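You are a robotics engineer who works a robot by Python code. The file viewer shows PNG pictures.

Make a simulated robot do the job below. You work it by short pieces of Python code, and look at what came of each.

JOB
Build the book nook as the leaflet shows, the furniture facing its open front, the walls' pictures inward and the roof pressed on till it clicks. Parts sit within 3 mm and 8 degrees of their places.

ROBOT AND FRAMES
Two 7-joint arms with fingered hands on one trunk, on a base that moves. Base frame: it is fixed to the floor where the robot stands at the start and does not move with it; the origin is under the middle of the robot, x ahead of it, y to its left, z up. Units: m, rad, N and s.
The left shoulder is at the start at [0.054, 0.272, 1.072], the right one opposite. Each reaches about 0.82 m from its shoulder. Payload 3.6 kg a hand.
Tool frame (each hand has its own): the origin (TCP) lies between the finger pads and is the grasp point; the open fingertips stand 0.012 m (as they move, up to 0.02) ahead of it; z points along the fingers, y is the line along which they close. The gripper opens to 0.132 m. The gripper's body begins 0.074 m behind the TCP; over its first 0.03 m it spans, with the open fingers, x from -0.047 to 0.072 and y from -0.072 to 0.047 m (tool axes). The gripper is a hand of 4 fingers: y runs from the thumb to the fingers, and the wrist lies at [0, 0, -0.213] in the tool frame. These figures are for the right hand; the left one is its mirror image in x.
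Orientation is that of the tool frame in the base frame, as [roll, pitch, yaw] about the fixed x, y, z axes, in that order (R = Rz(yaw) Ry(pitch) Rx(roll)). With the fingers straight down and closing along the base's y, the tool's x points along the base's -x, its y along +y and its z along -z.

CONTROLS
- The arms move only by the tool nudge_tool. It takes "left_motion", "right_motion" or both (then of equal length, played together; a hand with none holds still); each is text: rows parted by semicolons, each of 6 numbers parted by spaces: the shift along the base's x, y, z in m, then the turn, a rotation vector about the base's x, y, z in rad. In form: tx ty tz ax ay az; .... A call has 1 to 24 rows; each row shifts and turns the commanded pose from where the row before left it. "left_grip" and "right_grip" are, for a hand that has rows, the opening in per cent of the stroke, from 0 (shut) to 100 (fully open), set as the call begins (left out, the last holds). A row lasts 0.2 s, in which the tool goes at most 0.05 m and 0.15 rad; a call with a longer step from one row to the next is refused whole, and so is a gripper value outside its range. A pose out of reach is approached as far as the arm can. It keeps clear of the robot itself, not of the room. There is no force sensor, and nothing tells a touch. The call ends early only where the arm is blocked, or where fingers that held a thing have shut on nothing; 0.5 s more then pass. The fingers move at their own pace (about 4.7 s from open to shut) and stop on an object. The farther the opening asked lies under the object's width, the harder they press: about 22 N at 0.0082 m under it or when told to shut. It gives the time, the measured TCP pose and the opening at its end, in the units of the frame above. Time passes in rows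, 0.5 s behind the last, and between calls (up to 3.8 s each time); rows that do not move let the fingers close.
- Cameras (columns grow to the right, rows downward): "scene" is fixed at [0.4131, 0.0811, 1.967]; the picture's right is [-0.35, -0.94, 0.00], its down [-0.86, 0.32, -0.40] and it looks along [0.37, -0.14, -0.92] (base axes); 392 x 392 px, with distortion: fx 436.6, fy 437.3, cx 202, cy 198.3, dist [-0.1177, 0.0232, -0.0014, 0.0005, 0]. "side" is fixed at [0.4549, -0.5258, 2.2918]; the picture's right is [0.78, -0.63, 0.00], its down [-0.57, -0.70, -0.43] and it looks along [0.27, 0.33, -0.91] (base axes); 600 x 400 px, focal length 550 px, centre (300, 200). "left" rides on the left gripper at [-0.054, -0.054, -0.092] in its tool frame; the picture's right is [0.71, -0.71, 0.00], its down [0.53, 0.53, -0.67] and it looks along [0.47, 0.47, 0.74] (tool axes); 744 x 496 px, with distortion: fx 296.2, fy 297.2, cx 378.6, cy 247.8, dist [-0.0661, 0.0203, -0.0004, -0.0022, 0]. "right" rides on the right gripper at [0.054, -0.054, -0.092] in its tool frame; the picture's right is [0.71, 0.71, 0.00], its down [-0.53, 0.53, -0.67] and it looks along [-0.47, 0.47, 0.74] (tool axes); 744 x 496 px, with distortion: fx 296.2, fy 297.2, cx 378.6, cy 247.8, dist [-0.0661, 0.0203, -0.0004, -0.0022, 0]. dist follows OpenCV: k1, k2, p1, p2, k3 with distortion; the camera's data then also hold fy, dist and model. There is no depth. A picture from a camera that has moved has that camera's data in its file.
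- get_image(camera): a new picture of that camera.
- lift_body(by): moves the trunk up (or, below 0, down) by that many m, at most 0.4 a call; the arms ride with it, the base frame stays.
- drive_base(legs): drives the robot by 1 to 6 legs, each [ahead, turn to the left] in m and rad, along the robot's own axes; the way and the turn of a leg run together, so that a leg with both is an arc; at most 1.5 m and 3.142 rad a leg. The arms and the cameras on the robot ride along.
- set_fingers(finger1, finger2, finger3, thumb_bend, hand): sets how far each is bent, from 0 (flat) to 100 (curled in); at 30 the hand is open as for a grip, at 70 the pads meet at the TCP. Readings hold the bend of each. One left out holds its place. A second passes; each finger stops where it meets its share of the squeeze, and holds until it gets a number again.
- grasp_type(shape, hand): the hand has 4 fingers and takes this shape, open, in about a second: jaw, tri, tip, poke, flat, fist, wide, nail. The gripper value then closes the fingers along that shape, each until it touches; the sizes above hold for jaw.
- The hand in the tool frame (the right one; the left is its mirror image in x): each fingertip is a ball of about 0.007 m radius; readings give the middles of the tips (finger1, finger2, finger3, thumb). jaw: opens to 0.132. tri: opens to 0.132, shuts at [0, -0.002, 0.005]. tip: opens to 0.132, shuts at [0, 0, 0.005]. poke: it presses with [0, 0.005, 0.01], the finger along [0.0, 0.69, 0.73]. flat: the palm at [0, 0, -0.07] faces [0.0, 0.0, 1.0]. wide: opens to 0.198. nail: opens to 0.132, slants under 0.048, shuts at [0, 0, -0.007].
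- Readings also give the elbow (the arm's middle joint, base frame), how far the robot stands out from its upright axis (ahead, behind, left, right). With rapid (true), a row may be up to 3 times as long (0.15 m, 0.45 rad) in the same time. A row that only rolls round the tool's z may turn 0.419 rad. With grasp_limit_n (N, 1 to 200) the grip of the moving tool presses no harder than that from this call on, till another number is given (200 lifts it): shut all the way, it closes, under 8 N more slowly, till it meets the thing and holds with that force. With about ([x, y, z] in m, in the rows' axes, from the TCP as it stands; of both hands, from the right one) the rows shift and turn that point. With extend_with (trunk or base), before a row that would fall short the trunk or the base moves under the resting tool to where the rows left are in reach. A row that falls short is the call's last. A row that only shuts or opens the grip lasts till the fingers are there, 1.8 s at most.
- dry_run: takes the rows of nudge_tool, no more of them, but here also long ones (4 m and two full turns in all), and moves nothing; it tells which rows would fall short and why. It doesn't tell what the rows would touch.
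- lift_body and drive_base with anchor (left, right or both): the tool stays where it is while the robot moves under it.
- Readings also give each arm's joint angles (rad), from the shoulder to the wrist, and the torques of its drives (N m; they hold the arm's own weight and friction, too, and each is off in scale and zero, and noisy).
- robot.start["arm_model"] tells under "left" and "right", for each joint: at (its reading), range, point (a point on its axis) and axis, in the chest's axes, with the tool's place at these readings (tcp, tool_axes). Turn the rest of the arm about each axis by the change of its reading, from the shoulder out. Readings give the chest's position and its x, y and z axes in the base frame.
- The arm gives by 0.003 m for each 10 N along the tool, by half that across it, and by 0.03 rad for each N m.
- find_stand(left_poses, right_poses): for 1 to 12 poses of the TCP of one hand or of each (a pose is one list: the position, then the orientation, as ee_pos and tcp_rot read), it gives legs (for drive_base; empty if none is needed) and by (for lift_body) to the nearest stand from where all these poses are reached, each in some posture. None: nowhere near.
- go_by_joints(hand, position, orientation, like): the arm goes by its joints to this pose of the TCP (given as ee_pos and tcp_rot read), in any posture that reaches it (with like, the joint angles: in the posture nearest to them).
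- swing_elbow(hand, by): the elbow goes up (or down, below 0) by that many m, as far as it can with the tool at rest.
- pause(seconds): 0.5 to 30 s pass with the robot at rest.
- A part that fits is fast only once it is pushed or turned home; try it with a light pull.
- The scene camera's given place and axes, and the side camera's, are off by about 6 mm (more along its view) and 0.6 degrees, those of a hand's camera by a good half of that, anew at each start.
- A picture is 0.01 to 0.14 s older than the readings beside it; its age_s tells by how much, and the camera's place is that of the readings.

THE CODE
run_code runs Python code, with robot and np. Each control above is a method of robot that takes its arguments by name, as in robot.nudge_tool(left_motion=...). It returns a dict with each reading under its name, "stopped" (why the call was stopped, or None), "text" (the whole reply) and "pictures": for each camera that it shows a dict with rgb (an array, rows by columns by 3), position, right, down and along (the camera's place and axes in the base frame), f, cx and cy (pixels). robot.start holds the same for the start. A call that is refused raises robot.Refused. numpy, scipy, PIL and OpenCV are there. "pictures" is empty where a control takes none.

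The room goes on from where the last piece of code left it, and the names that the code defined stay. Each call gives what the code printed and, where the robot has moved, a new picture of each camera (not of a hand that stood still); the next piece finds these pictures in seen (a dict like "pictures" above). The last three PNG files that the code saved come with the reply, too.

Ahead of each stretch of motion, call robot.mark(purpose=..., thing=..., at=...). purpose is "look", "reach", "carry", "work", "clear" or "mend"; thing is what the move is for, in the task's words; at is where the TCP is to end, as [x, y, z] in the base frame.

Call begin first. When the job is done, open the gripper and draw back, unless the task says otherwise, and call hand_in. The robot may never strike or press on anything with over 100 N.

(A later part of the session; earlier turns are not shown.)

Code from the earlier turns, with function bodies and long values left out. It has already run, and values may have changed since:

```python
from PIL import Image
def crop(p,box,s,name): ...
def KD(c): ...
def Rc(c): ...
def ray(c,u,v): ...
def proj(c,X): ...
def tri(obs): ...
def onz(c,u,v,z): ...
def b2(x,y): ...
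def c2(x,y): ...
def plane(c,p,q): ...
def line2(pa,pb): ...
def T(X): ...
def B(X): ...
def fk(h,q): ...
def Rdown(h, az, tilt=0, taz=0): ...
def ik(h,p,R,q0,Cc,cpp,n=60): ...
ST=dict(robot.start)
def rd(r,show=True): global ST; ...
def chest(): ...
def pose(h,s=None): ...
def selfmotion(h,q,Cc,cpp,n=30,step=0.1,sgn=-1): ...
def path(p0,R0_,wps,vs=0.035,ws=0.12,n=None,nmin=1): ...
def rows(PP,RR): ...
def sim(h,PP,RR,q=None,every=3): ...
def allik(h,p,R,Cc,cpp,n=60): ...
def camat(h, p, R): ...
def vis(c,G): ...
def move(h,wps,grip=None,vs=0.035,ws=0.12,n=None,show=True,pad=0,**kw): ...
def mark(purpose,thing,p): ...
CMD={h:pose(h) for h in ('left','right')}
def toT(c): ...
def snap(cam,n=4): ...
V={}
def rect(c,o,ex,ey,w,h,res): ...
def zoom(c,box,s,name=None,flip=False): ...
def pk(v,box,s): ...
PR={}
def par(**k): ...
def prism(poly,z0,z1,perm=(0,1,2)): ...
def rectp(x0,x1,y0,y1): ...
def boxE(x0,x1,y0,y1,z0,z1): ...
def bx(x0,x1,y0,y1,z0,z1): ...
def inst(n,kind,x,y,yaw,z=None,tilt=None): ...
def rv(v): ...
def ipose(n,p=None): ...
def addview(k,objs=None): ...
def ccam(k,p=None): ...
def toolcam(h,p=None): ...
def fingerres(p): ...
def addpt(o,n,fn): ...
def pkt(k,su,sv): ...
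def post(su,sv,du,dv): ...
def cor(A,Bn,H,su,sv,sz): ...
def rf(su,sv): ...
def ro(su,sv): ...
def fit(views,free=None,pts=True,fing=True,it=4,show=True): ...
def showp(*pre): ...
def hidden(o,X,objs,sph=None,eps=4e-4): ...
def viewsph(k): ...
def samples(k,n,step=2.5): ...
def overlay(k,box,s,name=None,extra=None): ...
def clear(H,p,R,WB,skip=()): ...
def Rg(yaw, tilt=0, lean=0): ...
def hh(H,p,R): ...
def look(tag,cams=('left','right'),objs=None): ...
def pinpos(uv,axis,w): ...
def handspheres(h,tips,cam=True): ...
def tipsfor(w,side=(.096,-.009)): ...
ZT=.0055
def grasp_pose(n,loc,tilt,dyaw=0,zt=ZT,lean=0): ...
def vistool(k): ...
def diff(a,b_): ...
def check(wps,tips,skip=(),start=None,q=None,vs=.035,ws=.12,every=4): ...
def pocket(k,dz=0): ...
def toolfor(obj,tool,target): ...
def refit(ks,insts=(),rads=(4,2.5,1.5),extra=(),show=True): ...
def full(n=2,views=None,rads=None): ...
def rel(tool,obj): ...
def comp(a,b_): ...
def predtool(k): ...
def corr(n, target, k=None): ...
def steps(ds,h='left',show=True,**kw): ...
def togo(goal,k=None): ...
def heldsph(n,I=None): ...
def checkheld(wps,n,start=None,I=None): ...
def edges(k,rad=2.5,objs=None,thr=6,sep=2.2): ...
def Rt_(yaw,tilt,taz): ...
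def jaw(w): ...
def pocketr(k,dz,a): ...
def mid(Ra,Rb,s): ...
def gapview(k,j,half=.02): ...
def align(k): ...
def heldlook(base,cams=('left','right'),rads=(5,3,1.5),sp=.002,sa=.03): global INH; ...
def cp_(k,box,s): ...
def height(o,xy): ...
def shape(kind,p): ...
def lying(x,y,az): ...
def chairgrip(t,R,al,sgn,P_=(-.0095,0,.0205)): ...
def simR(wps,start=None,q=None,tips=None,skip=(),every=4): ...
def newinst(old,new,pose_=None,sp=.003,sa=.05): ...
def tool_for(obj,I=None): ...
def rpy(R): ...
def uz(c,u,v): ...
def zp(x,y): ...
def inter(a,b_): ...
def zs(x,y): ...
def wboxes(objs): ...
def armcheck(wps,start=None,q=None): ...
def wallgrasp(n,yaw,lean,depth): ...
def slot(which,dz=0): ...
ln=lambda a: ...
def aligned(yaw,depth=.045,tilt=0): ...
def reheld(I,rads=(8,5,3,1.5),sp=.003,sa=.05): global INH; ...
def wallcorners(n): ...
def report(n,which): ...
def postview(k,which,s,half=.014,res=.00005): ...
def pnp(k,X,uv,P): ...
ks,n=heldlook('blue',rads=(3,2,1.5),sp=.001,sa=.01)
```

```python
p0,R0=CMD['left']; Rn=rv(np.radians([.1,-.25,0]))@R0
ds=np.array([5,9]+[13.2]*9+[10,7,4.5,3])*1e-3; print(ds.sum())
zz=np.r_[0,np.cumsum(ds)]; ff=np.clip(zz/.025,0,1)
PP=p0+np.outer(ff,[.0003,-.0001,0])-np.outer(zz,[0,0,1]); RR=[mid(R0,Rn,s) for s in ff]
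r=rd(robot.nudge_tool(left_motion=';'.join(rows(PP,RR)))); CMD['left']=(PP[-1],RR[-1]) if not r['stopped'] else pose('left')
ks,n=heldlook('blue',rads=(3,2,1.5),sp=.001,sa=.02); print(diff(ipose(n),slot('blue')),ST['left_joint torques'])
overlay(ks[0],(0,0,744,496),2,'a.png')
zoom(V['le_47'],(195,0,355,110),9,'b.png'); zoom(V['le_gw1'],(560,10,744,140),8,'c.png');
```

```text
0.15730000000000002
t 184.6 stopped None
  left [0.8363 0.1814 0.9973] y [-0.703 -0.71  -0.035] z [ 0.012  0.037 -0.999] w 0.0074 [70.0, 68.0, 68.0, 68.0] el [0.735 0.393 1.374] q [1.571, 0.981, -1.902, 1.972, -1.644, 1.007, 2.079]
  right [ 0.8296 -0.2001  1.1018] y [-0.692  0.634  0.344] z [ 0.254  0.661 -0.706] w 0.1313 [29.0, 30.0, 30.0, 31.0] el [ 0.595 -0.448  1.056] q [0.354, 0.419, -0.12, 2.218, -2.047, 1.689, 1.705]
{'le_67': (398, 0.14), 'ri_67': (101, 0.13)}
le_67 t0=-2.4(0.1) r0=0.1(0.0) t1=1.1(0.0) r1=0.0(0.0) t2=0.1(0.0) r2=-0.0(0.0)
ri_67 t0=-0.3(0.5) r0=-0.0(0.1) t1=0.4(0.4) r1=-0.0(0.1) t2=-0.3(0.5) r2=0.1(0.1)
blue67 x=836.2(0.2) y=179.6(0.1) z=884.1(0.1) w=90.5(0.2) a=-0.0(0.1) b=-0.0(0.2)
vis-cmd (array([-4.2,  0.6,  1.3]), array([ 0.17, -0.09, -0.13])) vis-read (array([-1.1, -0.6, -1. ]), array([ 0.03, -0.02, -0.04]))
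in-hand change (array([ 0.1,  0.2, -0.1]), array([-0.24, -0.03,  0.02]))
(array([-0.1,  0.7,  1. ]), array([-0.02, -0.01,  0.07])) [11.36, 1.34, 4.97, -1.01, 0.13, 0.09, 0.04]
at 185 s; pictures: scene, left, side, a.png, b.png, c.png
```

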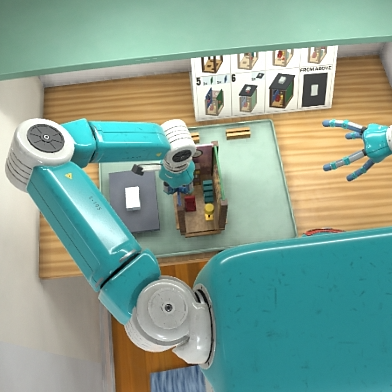

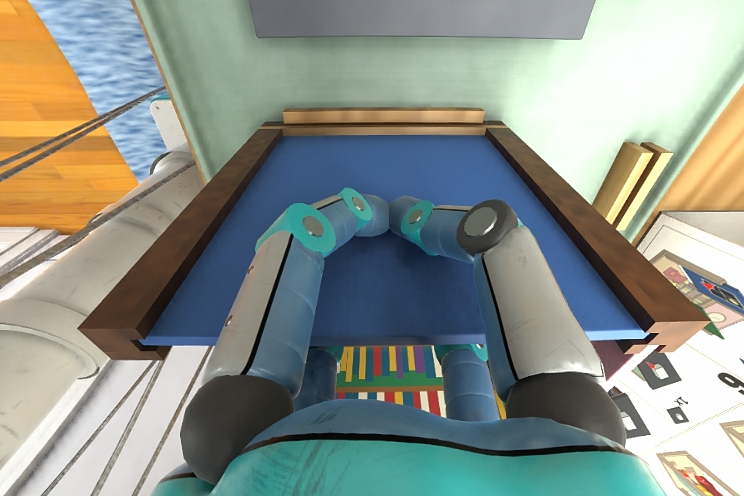

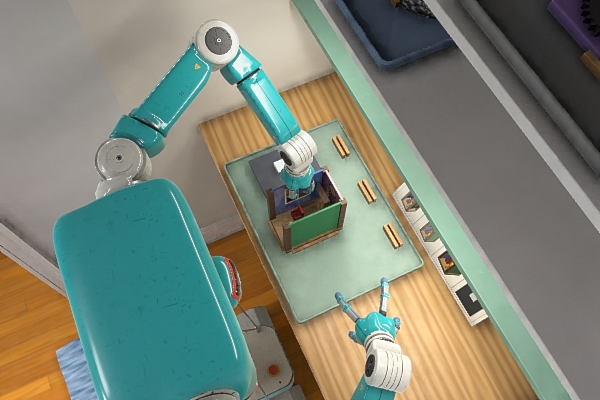

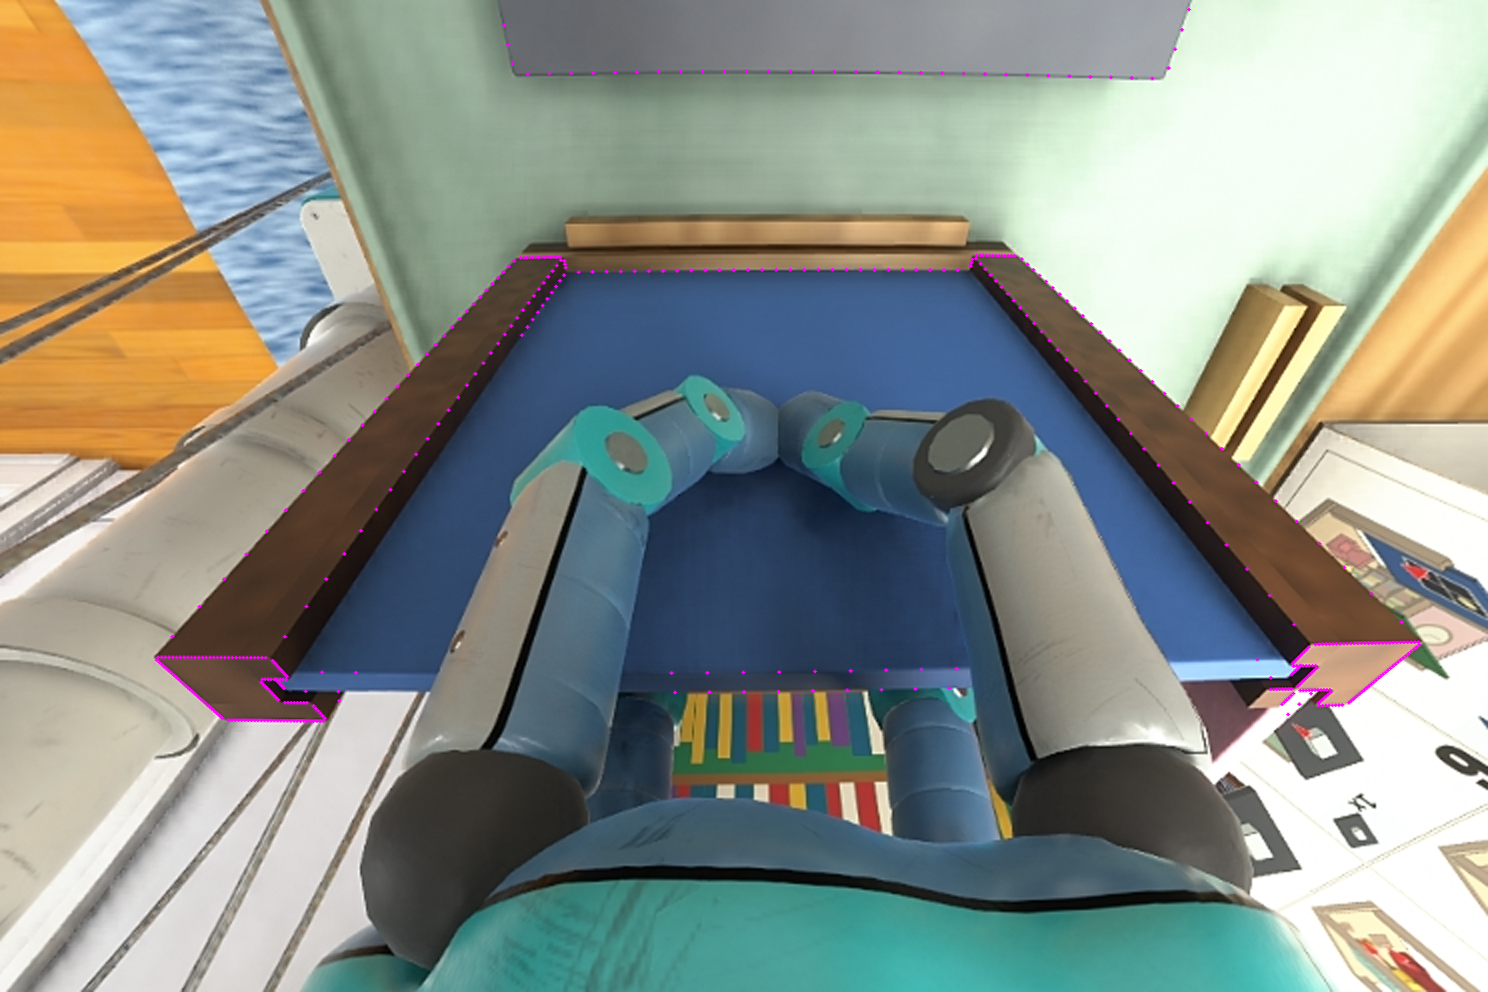

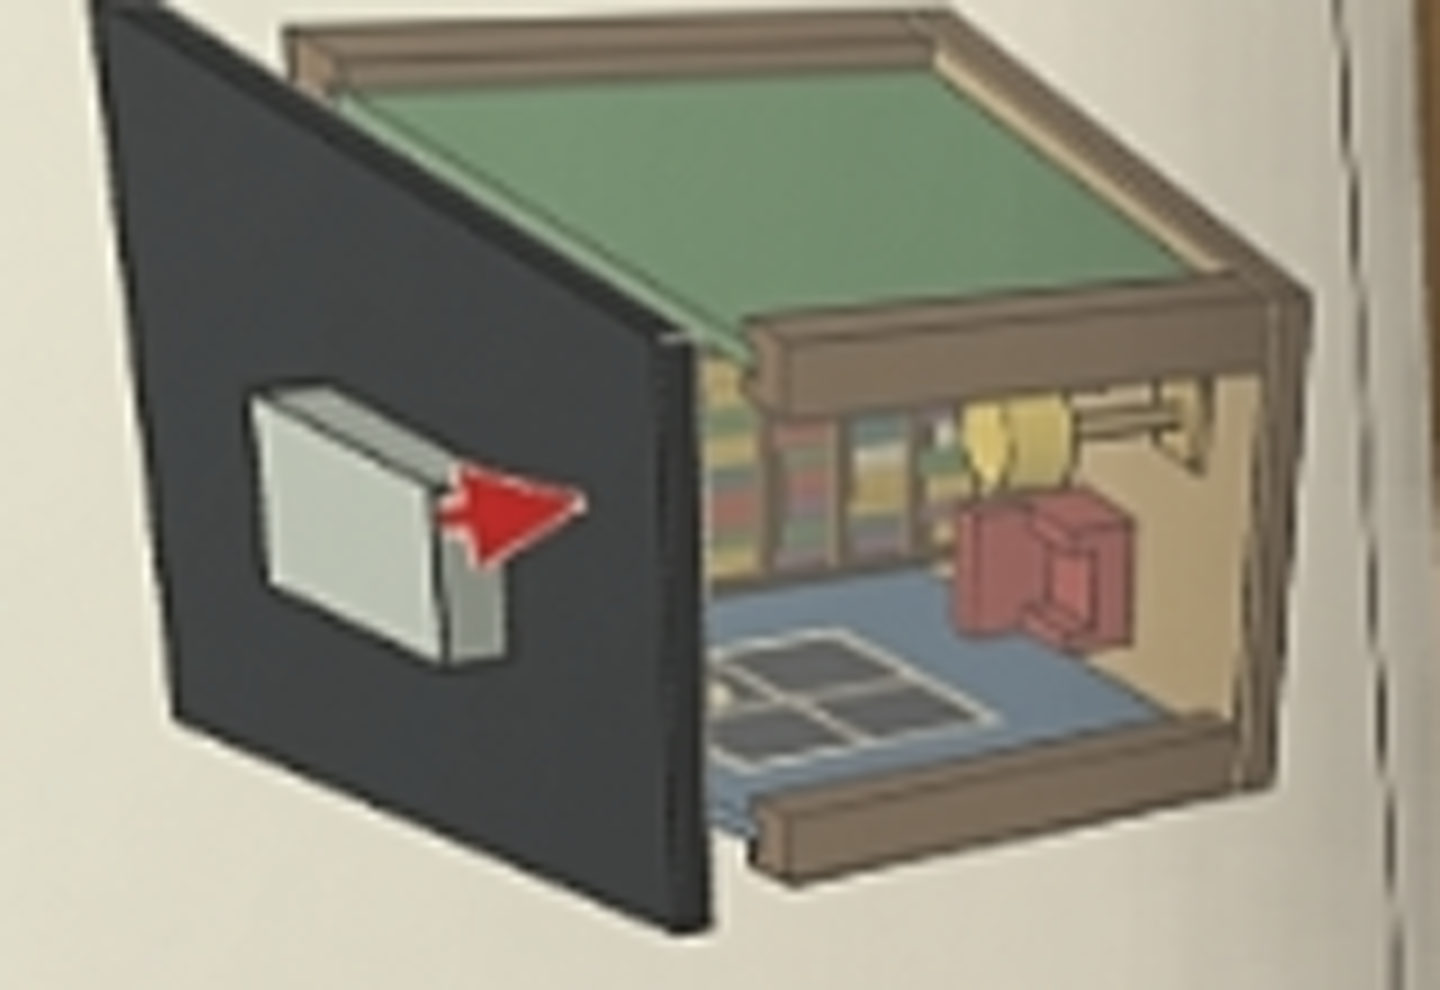

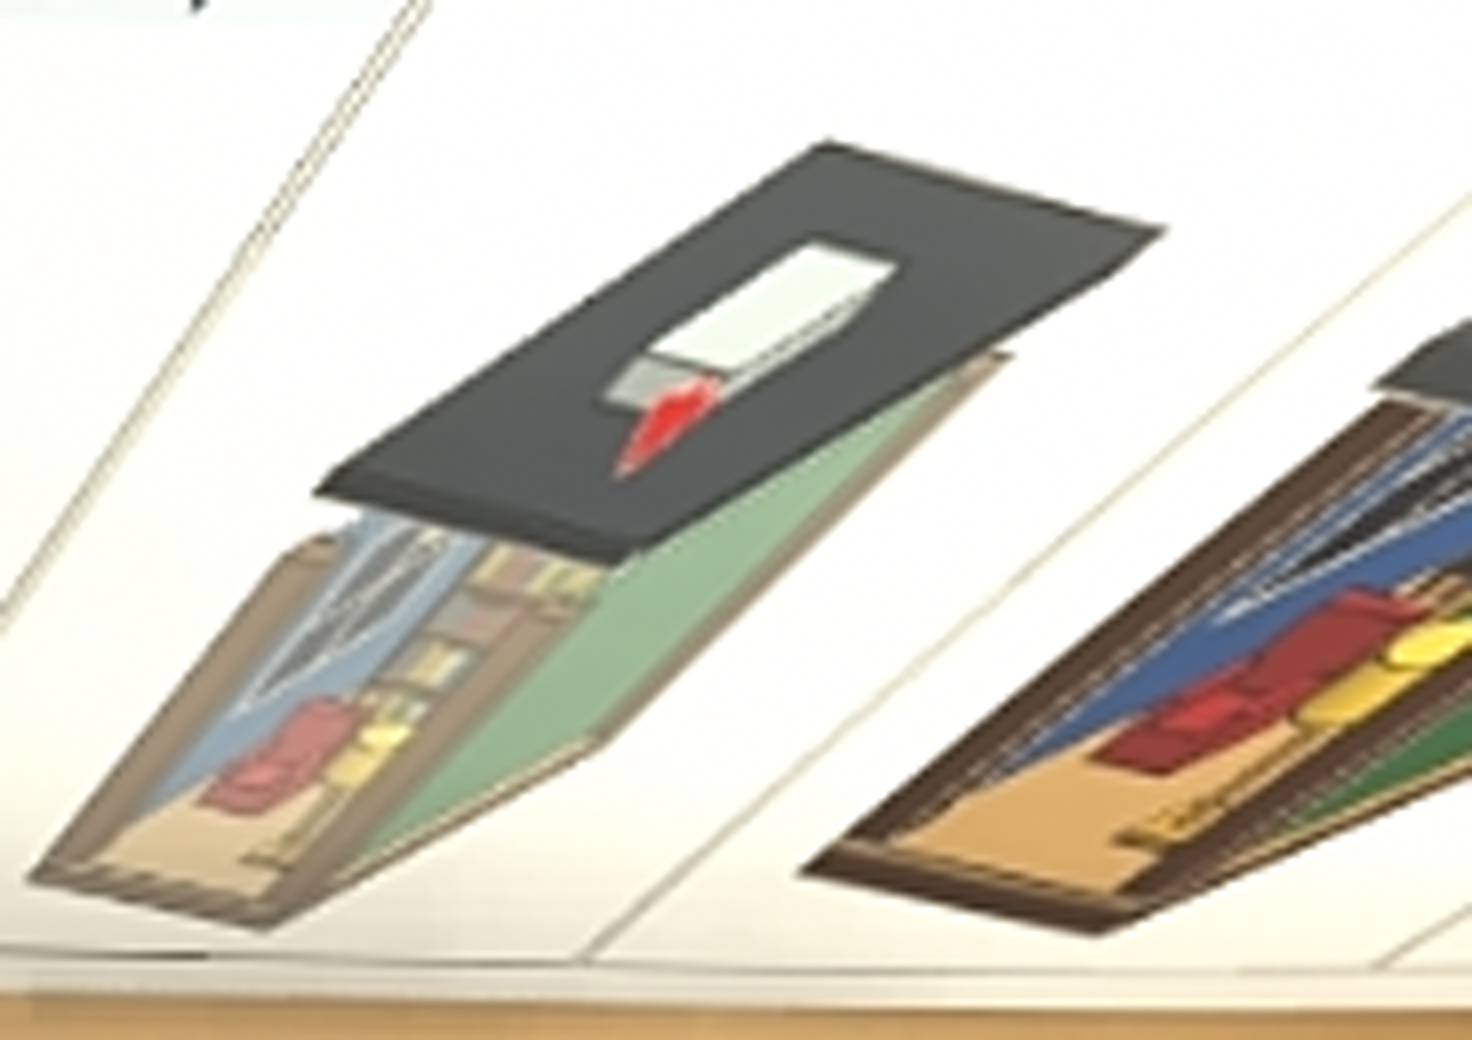

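```python
newinst(n,'blueF',slot('blue',.0003),.001,.01)
off=np.array([-.0035,0,.001]); p0,R0=CMD['left']; p1=p0+[0,0,.066]
tr,Rr=ipose('roof0'); gR=rv([0,0,PR['roof0_w']])@Rg(135); gp=tr+[0,0,.0085]-ZT*gR[:,2]; print(tr,gp)
W=[(p1+[.003,.03,.012],mid(R0,gR,.3)),((.853,.275,1.045),gR),(gp-off+[0,-.002,.085],gR),(gp-off+[0,0,.03],gR)]
q=check(W,jaw(.076),start=(p1,R0)); armcheck(W,start=(p1,R0))
q=check([(gp,gR)],jaw(.076),start=(gp+[0,0,.03],gR),q=q)
tn,Rn_=ipose('nook'); I_=rel((gp,gR),(tr,Rr)); gl=tool_for((tn+[0,0,PR['ht']+PR['rT']],Rn_),I_)
W2=[(gp+[0,0,.04],gR),((.853,.29,1.06),gR),((.847,.24,1.10),gR),(gl[0]+[0,.015,.025],gl[1]),(gl[0]+[0,0,.006],gl[1])]
check(W2,jaw(.056),start=(gp,gR),q=q,skip=('roof0',)); checkheld(W2,'roof0',start=(gp,gR),I=I_);
check([(p1,R0)],jaw(.076),skip=('blueF',))
```

```text
[0.8556 0.3031 0.8937] [0.8556 0.3031 0.9077]
  clear [(0.0168, 0, 1.0, 'roof0'), (0.0182, 1, 0.14, 'blueF'), (0.0312, 2, 0.21, 'nook'), (0.0356, 2, 0.0, 'pinkF'), (0.0568, 0, 1.0, 'tray')]
  elbow max [0.721 0.456 1.416] min [0.675 0.4   1.341] end [0.695 0.445 1.341] q [ 1.38  1.15 -1.95  1.74 -1.59  0.84  1.64] qmax [ 1.69  1.27 -1.85  2.02 -1.47  1.11  2.02] qmin [ 1.38  1.05 -1.95  1.74 -1.59  0.84  1.63] ikerr 0.0001
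  arm [(0.0338, 8, 0.62, 'lwall'), (0.1007, 7, 0.56, 'shelf'), (0.1404, 8, 0.0, 'grey')]
  clear [(0.0015, 0, 1.0, 'roof0'), (0.0278, 0, 1.0, 'tray'), (0.0696, 2, 0.0, 'nook'), (0.0743, 2, 0.0, 'blueF'), (0.0828, 2, 0.0, 'pinkF')]
  elbow max [0.701 0.447 1.343] min [0.693 0.44  1.323] end [0.701 0.44  1.323] q [ 1.33  1.1  -1.96  1.69 -1.62  0.8   1.66] qmax [ 1.38  1.16 -1.95  1.76 -1.59  0.84  1.66] qmin [ 1.33  1.1  -1.96  1.69 -1.62  0.8   1.65] ikerr 0.0001
  clear [(0.0278, 0, 0.0, 'tray'), (0.0296, 1, 1.0, 'greenF'), (0.0297, 3, 1.0, 'blueF'), (0.0482, 3, 1.0, 'nook'), (0.0507, 3, 1.0, 'pinkF')]
  elbow max [0.739 0.461 1.428] min [0.662 0.368 1.323] end [0.739 0.368 1.416] q [ 1.72  0.94 -1.81  1.99 -1.44  1.09  2.09] qmax [ 1.75  1.32 -1.8   2.02 -1.39  1.15  2.09] qmin [ 1.33  0.94 -1.96  1.69 -1.62  0.8   1.63] ikerr 0.0002
  held [(53, 'nook'), (53, 'nook'), (53, 'nook'), (52, 'nook'), (51, 'nook'), (49, 'nook'), (46, 'nook'), (43, 'nook'), (39, 'nook'), (30, 'nook'), (26, 'nook'), (31, 'nook'), (31, 'nook'), (31, 'nook'), (30, 'nook'), (28, 'nook'), (25, 'nook'), (11, 'nook')]
  clear [(0.0098, 2, 0.0, 'caseF'), (0.0255, 2, 0.0, 'pinkF'), (0.0323, 3, 0.0, 'nook'), (0.0443, 1, 0.0, 'lampF'), (0.0518, 2, 0.0, 'greenF')]
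  elbow max [0.736 0.4   1.41 ] min [0.721 0.39  1.371] end [0.721 0.4   1.41 ] q [ 1.68  1.06 -1.85  2.01 -1.5   1.1   2.02] qmax [ 1.68  1.06 -1.85  2.01 -1.5   1.1   2.07] qmin [ 1.56  0.97 -1.9   1.95 -1.64  1.    2.02] ikerr 0.0001
at 185 s; pictures: none, as the robot has not moved
```

```python
mark('clear','blue side wall',p1)
r=steps([[0,0,-.0005],[0,0,0],[0,0,0],[0,0,.005],[0,0,.015],[0,0,.024],[0,0,.0225]],left_grip=58)
kb=look('bdone')
mark('reach','roof',gp)
r=move('left',W,vs=.03)
ks=look('rf1'); align(ks[0]); refit(ks,['roof0'],(5,3,1.5)); print(diff(vistool(ks[0]),(gp,gR)))
refit(ks,['blueF'],(3,1.5),show=False); print(diff(ipose('blueF'),slot('blue')))
overlay(ks[0],(0,0,744,496),2,'a.png');
```

```text
t 187.7 None [0.8369 0.1796 1.0627] err (array([-2.4, -0.6,  1.7]), array([ 0.22,  0.01, -0.09])) w 0.076 [47.0, 47.0, 47.0, 47.0] tq [12.51, 2.19, 5.83, -0.82, 0.13, 0.19, 0.12]
t 189.9 stopped None
  left [0.8553 0.3008 0.9365] y [-0.706 -0.708  0.001] z [-0.001  0.    -1.   ] w 0.076 [47.0, 47.0, 47.0, 47.0] el [0.69  0.446 1.341] q [1.388, 1.159, -1.951, 1.765, -1.597, 0.85, 1.658]
  right [ 0.8297 -0.2001  1.1019] y [-0.692  0.634  0.344] z [ 0.254  0.661 -0.706] w 0.1313 [29.0, 30.0, 30.0, 31.0] el [ 0.597 -0.453  1.054] q [0.358, 0.419, -0.119, 2.22, -2.046, 1.691, 1.709]
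  err mm [-3.8 -2.3 -0.2] deg [ 0.02  0.06 -0.28]
{'le_rf1': (266, 0.49), 'ri_rf1': (101, 0.15)}
le_rf1 t0=-0.0(0.7) r0=-0.0(0.1) t1=0.4(0.6) r1=0.0(0.1) t2=-0.5(0.5) r2=0.0(0.1)
ri_rf1 t0=-0.3(0.5) r0=-0.0(0.1) t1=0.4(0.4) r1=-0.0(0.1) t2=-0.3(0.5) r2=0.1(0.1)
roof0 x=855.8(0.7) y=301.8(0.6) w=0.3(0.1) z=893.7(0.5)
vis-cmd (array([-2.8, -2.8, -0.6]), array([ 0.08,  0.02, -0.2 ])) vis-read (array([ 0.9, -0.5, -0.4]), array([ 0.06, -0.05,  0.08]))
(array([ 0.7, -2.8, 28.4]), array([ 0.08,  0.02, -0.2 ]))
(array([ 0. , -0. ,  0.3]), array([ 0.  , -0.01, -0.01]))
at 190 s; pictures: scene, left, side, a.png
```

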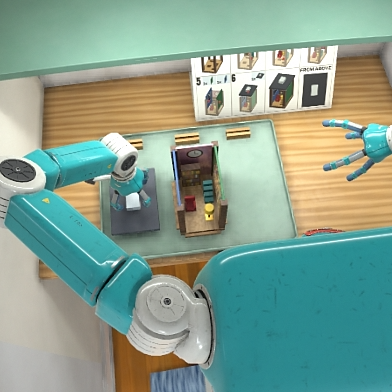

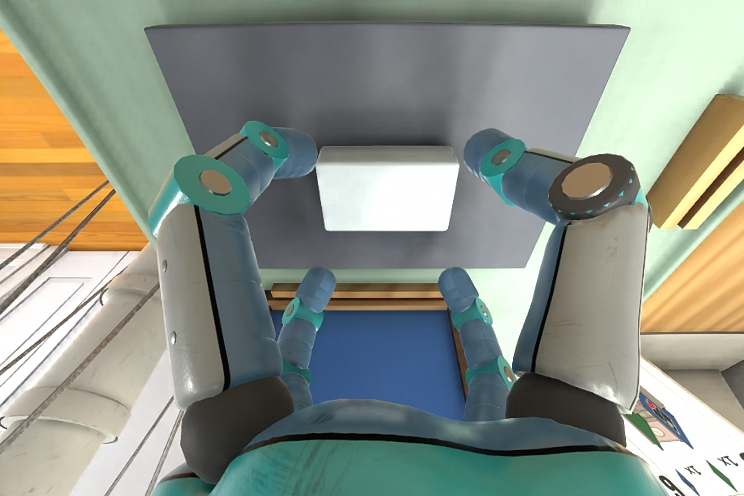

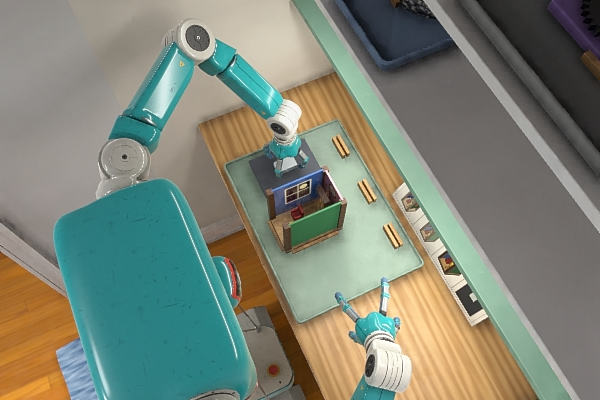

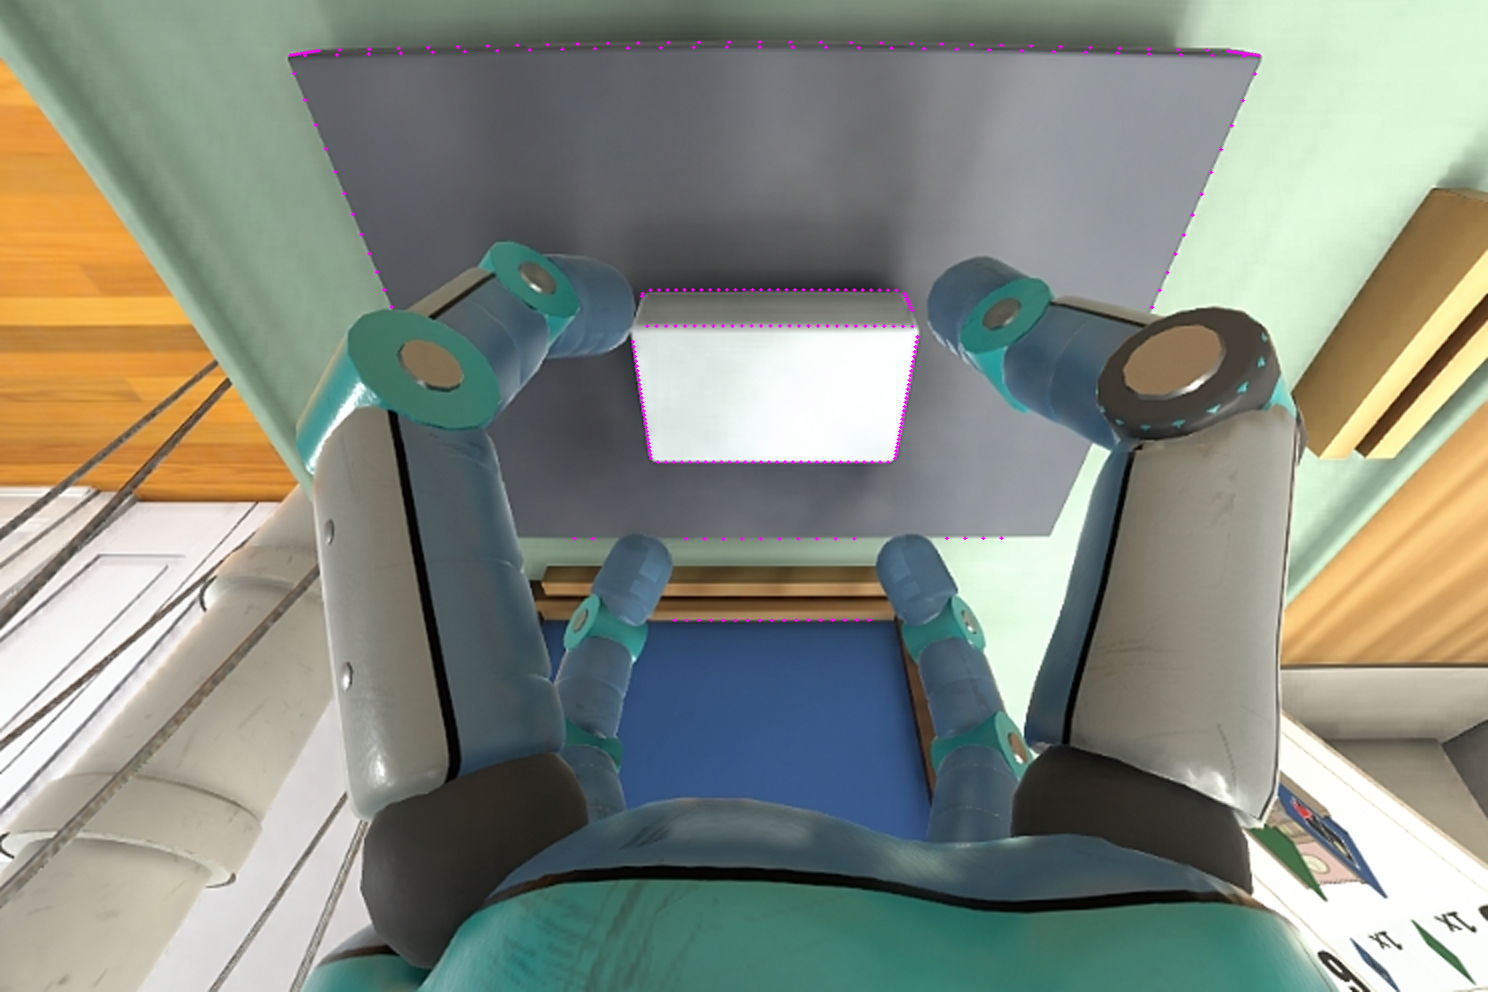

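```python
align(kb[0])
KS=['le_rf1','le_67','le_66','le_48','le_gdone','ri_pw1','le_bdone','le_43']
refit(KS,['roof0'],(2.5,1.5),extra=('rA','rB','rT','oA','oB','oH'),show=False); print({k:round(PR[k]*1e3,2) for k in ('rA','rB','rT','oA','oB','oH')}); showp('roof0','le_rf1')
tr,Rr=ipose('roof0'); gR=rv([0,0,PR['roof0_w']])@Rg(135); gp=tr+[0,0,.0085]-ZT*gR[:,2]; print(diff(vistool(ks[0]),(gp,gR)))
g=togo((gp,gR),ks[0]); g=(g[0]+[0,-.0007,-.0003],g[1])
r=move('left',[g],vs=.01)
ks=look('rf2'); align(ks[0]); refit(ks,[],(4,2.5,1.5)); e=diff(vistool(ks[0]),(gp,gR)); print(e,ST['left_fingertips'])
overlay(ks[0],(0,0,744,496),2,'a.png');
```

```text
{'rA': np.float64(90.0), 'rB': np.float64(63.33), 'rT': np.float64(11.93), 'oA': np.float64(29.84), 'oB': np.float64(17.82), 'oH': np.float64(17.73)}
roof0 x=855.3(0.1) y=302.5(0.1) w=0.4(0.0) z=894.2(0.1)
le_rf1 t0=-0.6(0.2) r0=-0.1(0.1) t1=1.3(0.3) r1=0.0(0.1) t2=-0.3(0.1) r2=0.0(0.0)
(array([ 0.4, -1.4, 28.1]), array([-0.01,  0.03, -0.2 ]))
t 191.2 stopped None
  left [0.8569 0.3042 0.9089] y [-0.705 -0.71  -0.001] z [-0.     0.001 -1.   ] w 0.076 [47.0, 47.0, 47.0, 47.0] el [0.703 0.444 1.326] q [1.33, 1.115, -1.955, 1.707, -1.623, 0.808, 1.655]
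  right [ 0.8296 -0.2     1.1018] y [-0.692  0.634  0.344] z [ 0.254  0.661 -0.706] w 0.1313 [29.0, 30.0, 30.0, 31.0] el [ 0.597 -0.453  1.054] q [0.358, 0.419, -0.119, 2.218, -2.046, 1.691, 1.709]
  err mm [-1.7  0.4  0.6] deg [ 0.06  0.04 -0.36]
{'le_rf2': (272, 0.5), 'ri_rf2': (101, 0.14)}
le_rf2 t0=-0.4(0.1) r0=-0.1(0.0) t1=1.2(0.1) r1=0.0(0.0) t2=0.9(0.1) r2=-0.0(0.0)
ri_rf2 t0=-0.2(0.5) r0=-0.0(0.1) t1=0.4(0.4) r1=-0.0(0.1) t2=-0.3(0.5) r2=0.1(0.1)
vis-cmd (array([-3.3, -0.5,  0.3]), array([ 0.07,  0.06, -0.37])) vis-read (array([-1.5, -0.9, -0.3]), array([ 0.02,  0.02, -0.01]))
(array([0.1, 0.8, 0.3]), array([ 0.08,  0.03, -0.2 ])) [[-0.0443, 0.0, 0.0052], [0.0003, 0.0443, 0.0047], [0.0436, 0.0001, 0.0046], [-0.0005, -0.0451, 0.0042]]
at 191 s; pictures: scene, left, side, a.png
```

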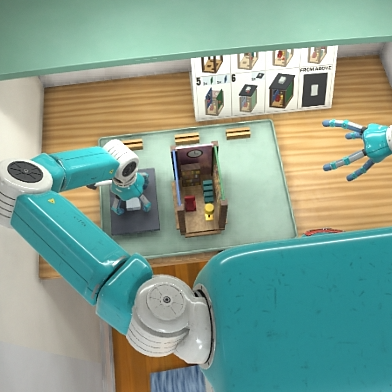

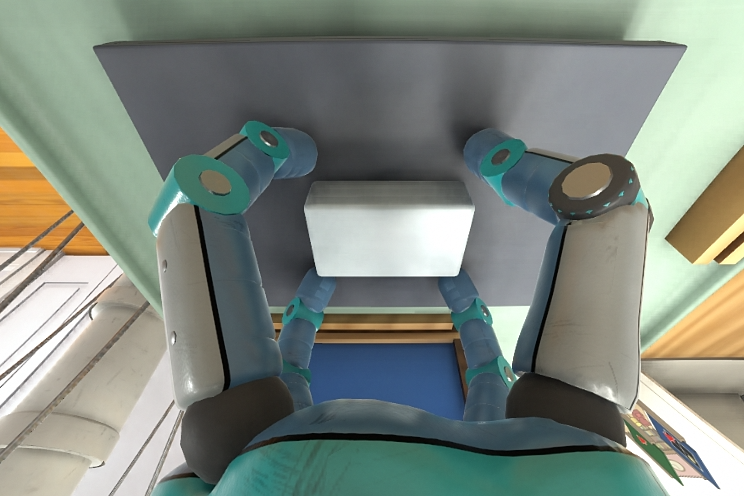

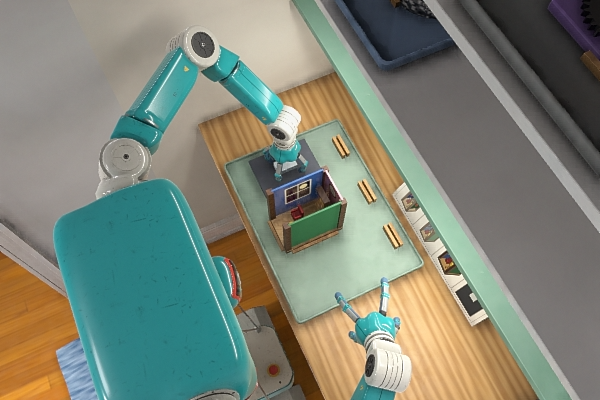

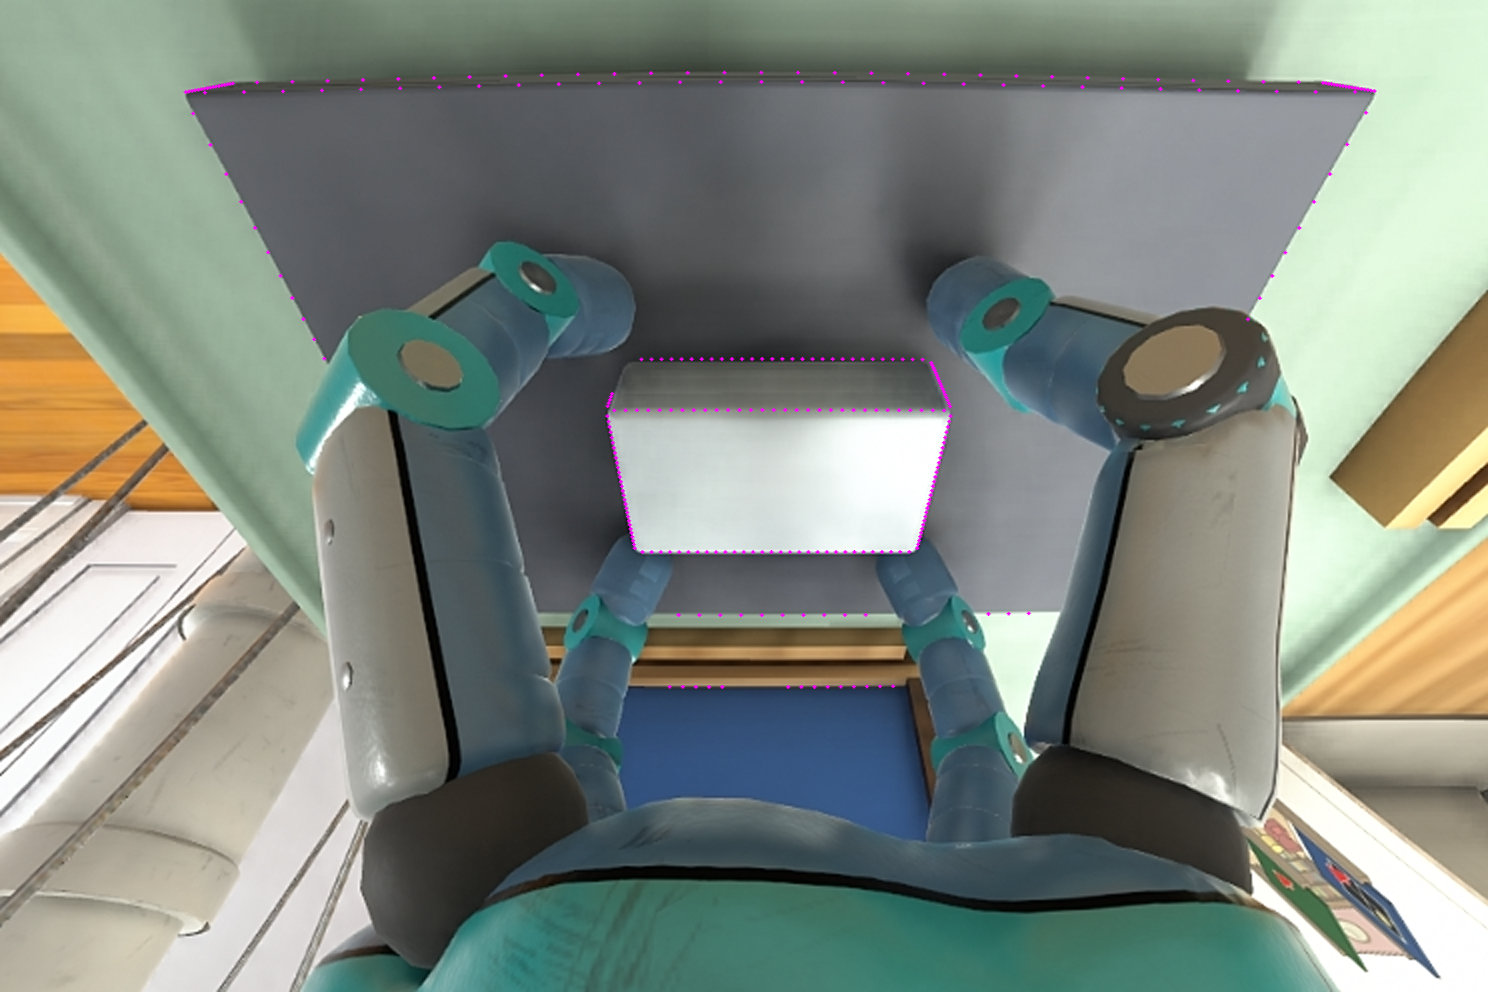

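```python
r=steps([[0,0,0]],left_grip=0,grasp_limit_n=18)
INH=rel(vistool(ks[0]),ipose('roof0')); P0=ipose('roof0')
ks,n=heldlook('roof',rads=(4,2.5,1.5)); print(INH[0], ST['left_width'], ST['left_fingertips'], diff(ipose(n),P0))
overlay(ks[0],(0,0,744,496),2,'a.png');
```

```text
t 192.8 None [0.8571 0.3037 0.9088] err (array([-1.6, -0.1,  0.5]), array([ 0.06,  0.04, -0.36])) w 0.0506 [56.0, 56.0, 56.0, 55.0] tq [12.26, 2.91, 5.15, -0.59, 0.06, 0.07, 0.09]
{'le_68': (209, 0.38), 'ri_68': (101, 0.13)}
le_68 t0=0.1(0.7) r0=-0.0(0.1) t1=-0.1(0.6) r1=-0.0(0.1) t2=-0.2(0.4) r2=0.0(0.1)
ri_68 t0=-0.2(0.5) r0=-0.0(0.1) t1=0.4(0.4) r1=-0.0(0.1) t2=-0.3(0.5) r2=0.1(0.1)
roof68 x=856.3(0.7) y=301.3(0.6) z=894.3(0.4) w=0.3(0.1) a=0.3(0.1) b=-0.1(0.1)
vis-cmd (array([-1.6, -1.7, -0.8]), array([ 0.1 ,  0.05, -0.34])) vis-read (array([ 0. , -1.5, -1.3]), array([0.04, 0.  , 0.02]))
in-hand change (array([-0.4,  0.5, -1.1]), array([ 0.26, -0.18,  0.1 ]))
[0.     0.0012 0.0132] 0.0506 [[-0.0306, -0.0002, 0.004], [0.0002, 0.0305, 0.0057], [0.0306, -0.0004, 0.0053], [0.0, -0.0302, 0.0029]] (array([ 1. , -1.2,  0. ]), array([ 0.34, -0.07, -0.07]))
at 193 s; pictures: scene, left, side, a.png
```

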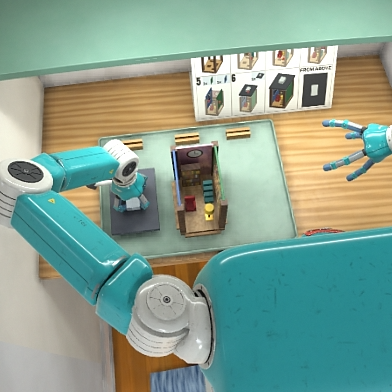

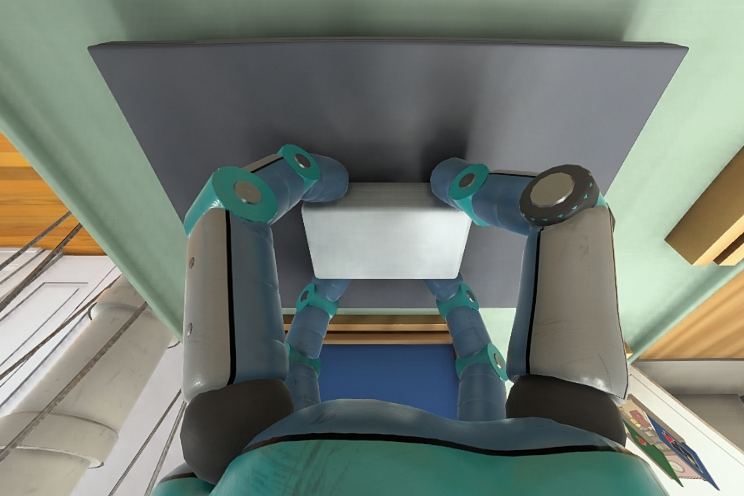

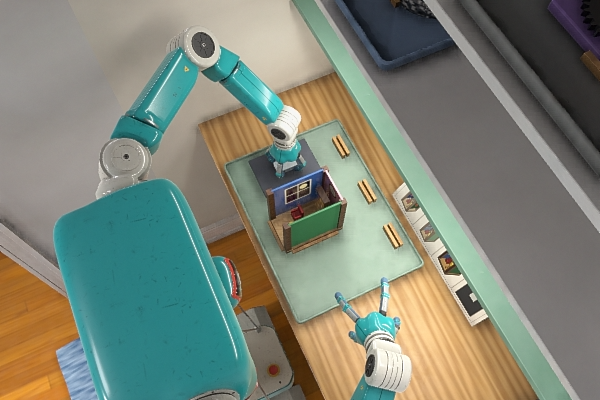

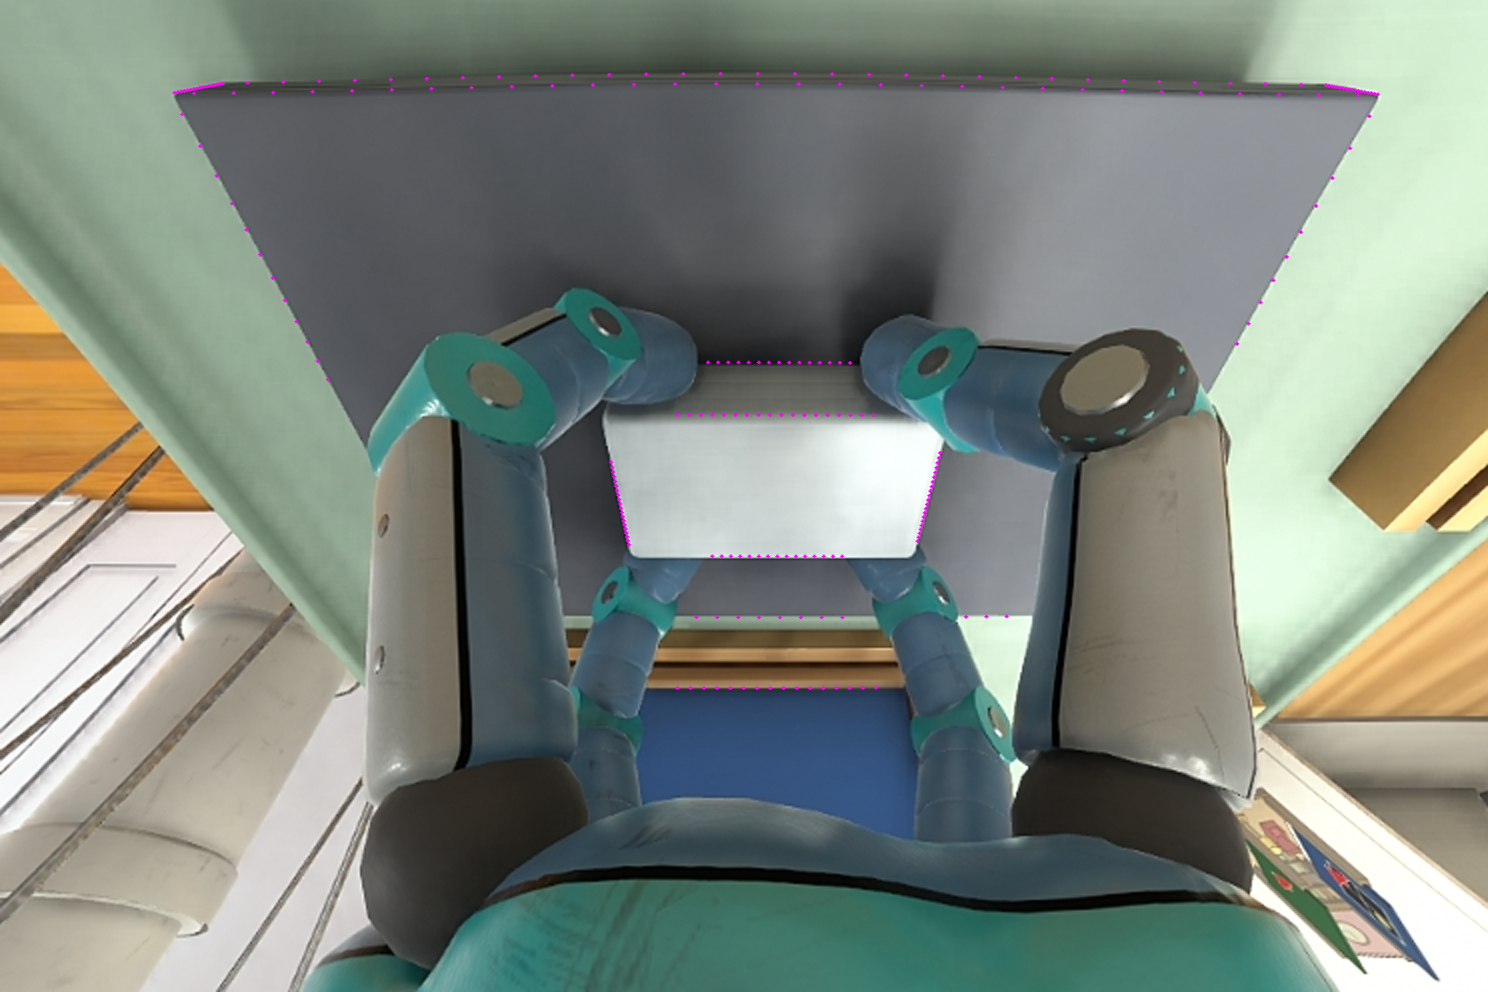

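```python
def roofat(dz): 
    tn,Rn_=ipose('nook'); return tn+[0,0,PR['ht']+PR['rT']+dz],Rn_
gl=tool_for(roofat(0)); p0,R0=CMD['left']
mark('carry','roof',tool_for(roofat(-.007))[0])
W2=[(p0+[0,0,.04],R0),((.856,.291,1.06),R0),((.849,.24,1.10),gl[1]),(gl[0]+[.003,.015,.025],gl[1]),(gl[0]+[.003,0,.005],gl[1])]
checkheld(W2,n)
r=move('left',W2,vs=.025)
ks,n=heldlook('roof',rads=(6,4,2.5,1.5)); print(INH[0], ST['left_width'], diff(ipose(n),roofat(0)),ST['left_joint torques'])
overlay(ks[0],(60,0,720,130),2.4,'a.png'); overlay(ks[1],(330,170,530,330),6,'b.png'); overlay(ks[0],(230,0,550,50),5,'c.png');
```

```text
held [(52, 'nook'), (52, 'nook'), (52, 'nook'), (52, 'nook'), (51, 'nook'), (49, 'nook'), (46, 'nook'), (43, 'nook'), (39, 'nook'), (30, 'nook'), (27, 'nook'), (32, 'nook'), (32, 'nook'), (31, 'nook'), (30, 'nook'), (28, 'nook'), (25, 'nook'), (10, 'nook')]
t 196.2 stopped None
  left [0.8381 0.1306 1.0727] y [-0.703 -0.711  0.005] z [-0.    -0.006 -1.   ] w 0.0506 [56.0, 56.0, 56.0, 55.0] el [0.737 0.372 1.416] q [1.728, 0.958, -1.813, 1.99, -1.431, 1.091, 2.075]
  right [ 0.8298 -0.2001  1.1018] y [-0.692  0.634  0.344] z [ 0.254  0.661 -0.706] w 0.1313 [29.0, 30.0, 30.0, 31.0] el [ 0.597 -0.453  1.054] q [0.358, 0.419, -0.119, 2.218, -2.046, 1.691, 1.709]
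  err mm [-2.4  1.6 -0.2] deg [-0.11 -0.07 -0.01]
{'le_69': (341, 0.33), 'ri_69': (191, 0.17)}
le_69 t0=-0.5(0.3) r0=-0.0(0.0) t1=1.6(0.2) r1=0.1(0.1) t2=0.9(0.3) r2=-0.1(0.0)
ri_69 t0=-0.3(0.5) r0=-0.0(0.1) t1=0.3(0.4) r1=-0.0(0.1) t2=-0.3(0.5) r2=0.0(0.1)
roof69 x=836.8(0.2) y=130.2(0.1) z=1059.4(0.2) w=0.4(0.0) a=-0.1(0.1) b=-0.0(0.1)
vis-cmd (array([-2.9,  2.1, -0.4]), array([-0.11, -0.05, -0.07])) vis-read (array([-0.4,  0.6, -0.2]), array([-0.  ,  0.02, -0.07]))
in-hand change (array([ 0. , -0. , -0.1]), array([ 0.  , -0.  , -0.01]))
[0.0001 0.0012 0.0131] 0.0506 (array([0.2, 2.1, 4.7]), array([-0.11, -0.05, -0.06])) [12.9, 2.45, 6.0, -0.98, 0.06, -0.02, 0.04]
at 196 s; pictures: scene, left, side, a.png, b.png, c.png
```

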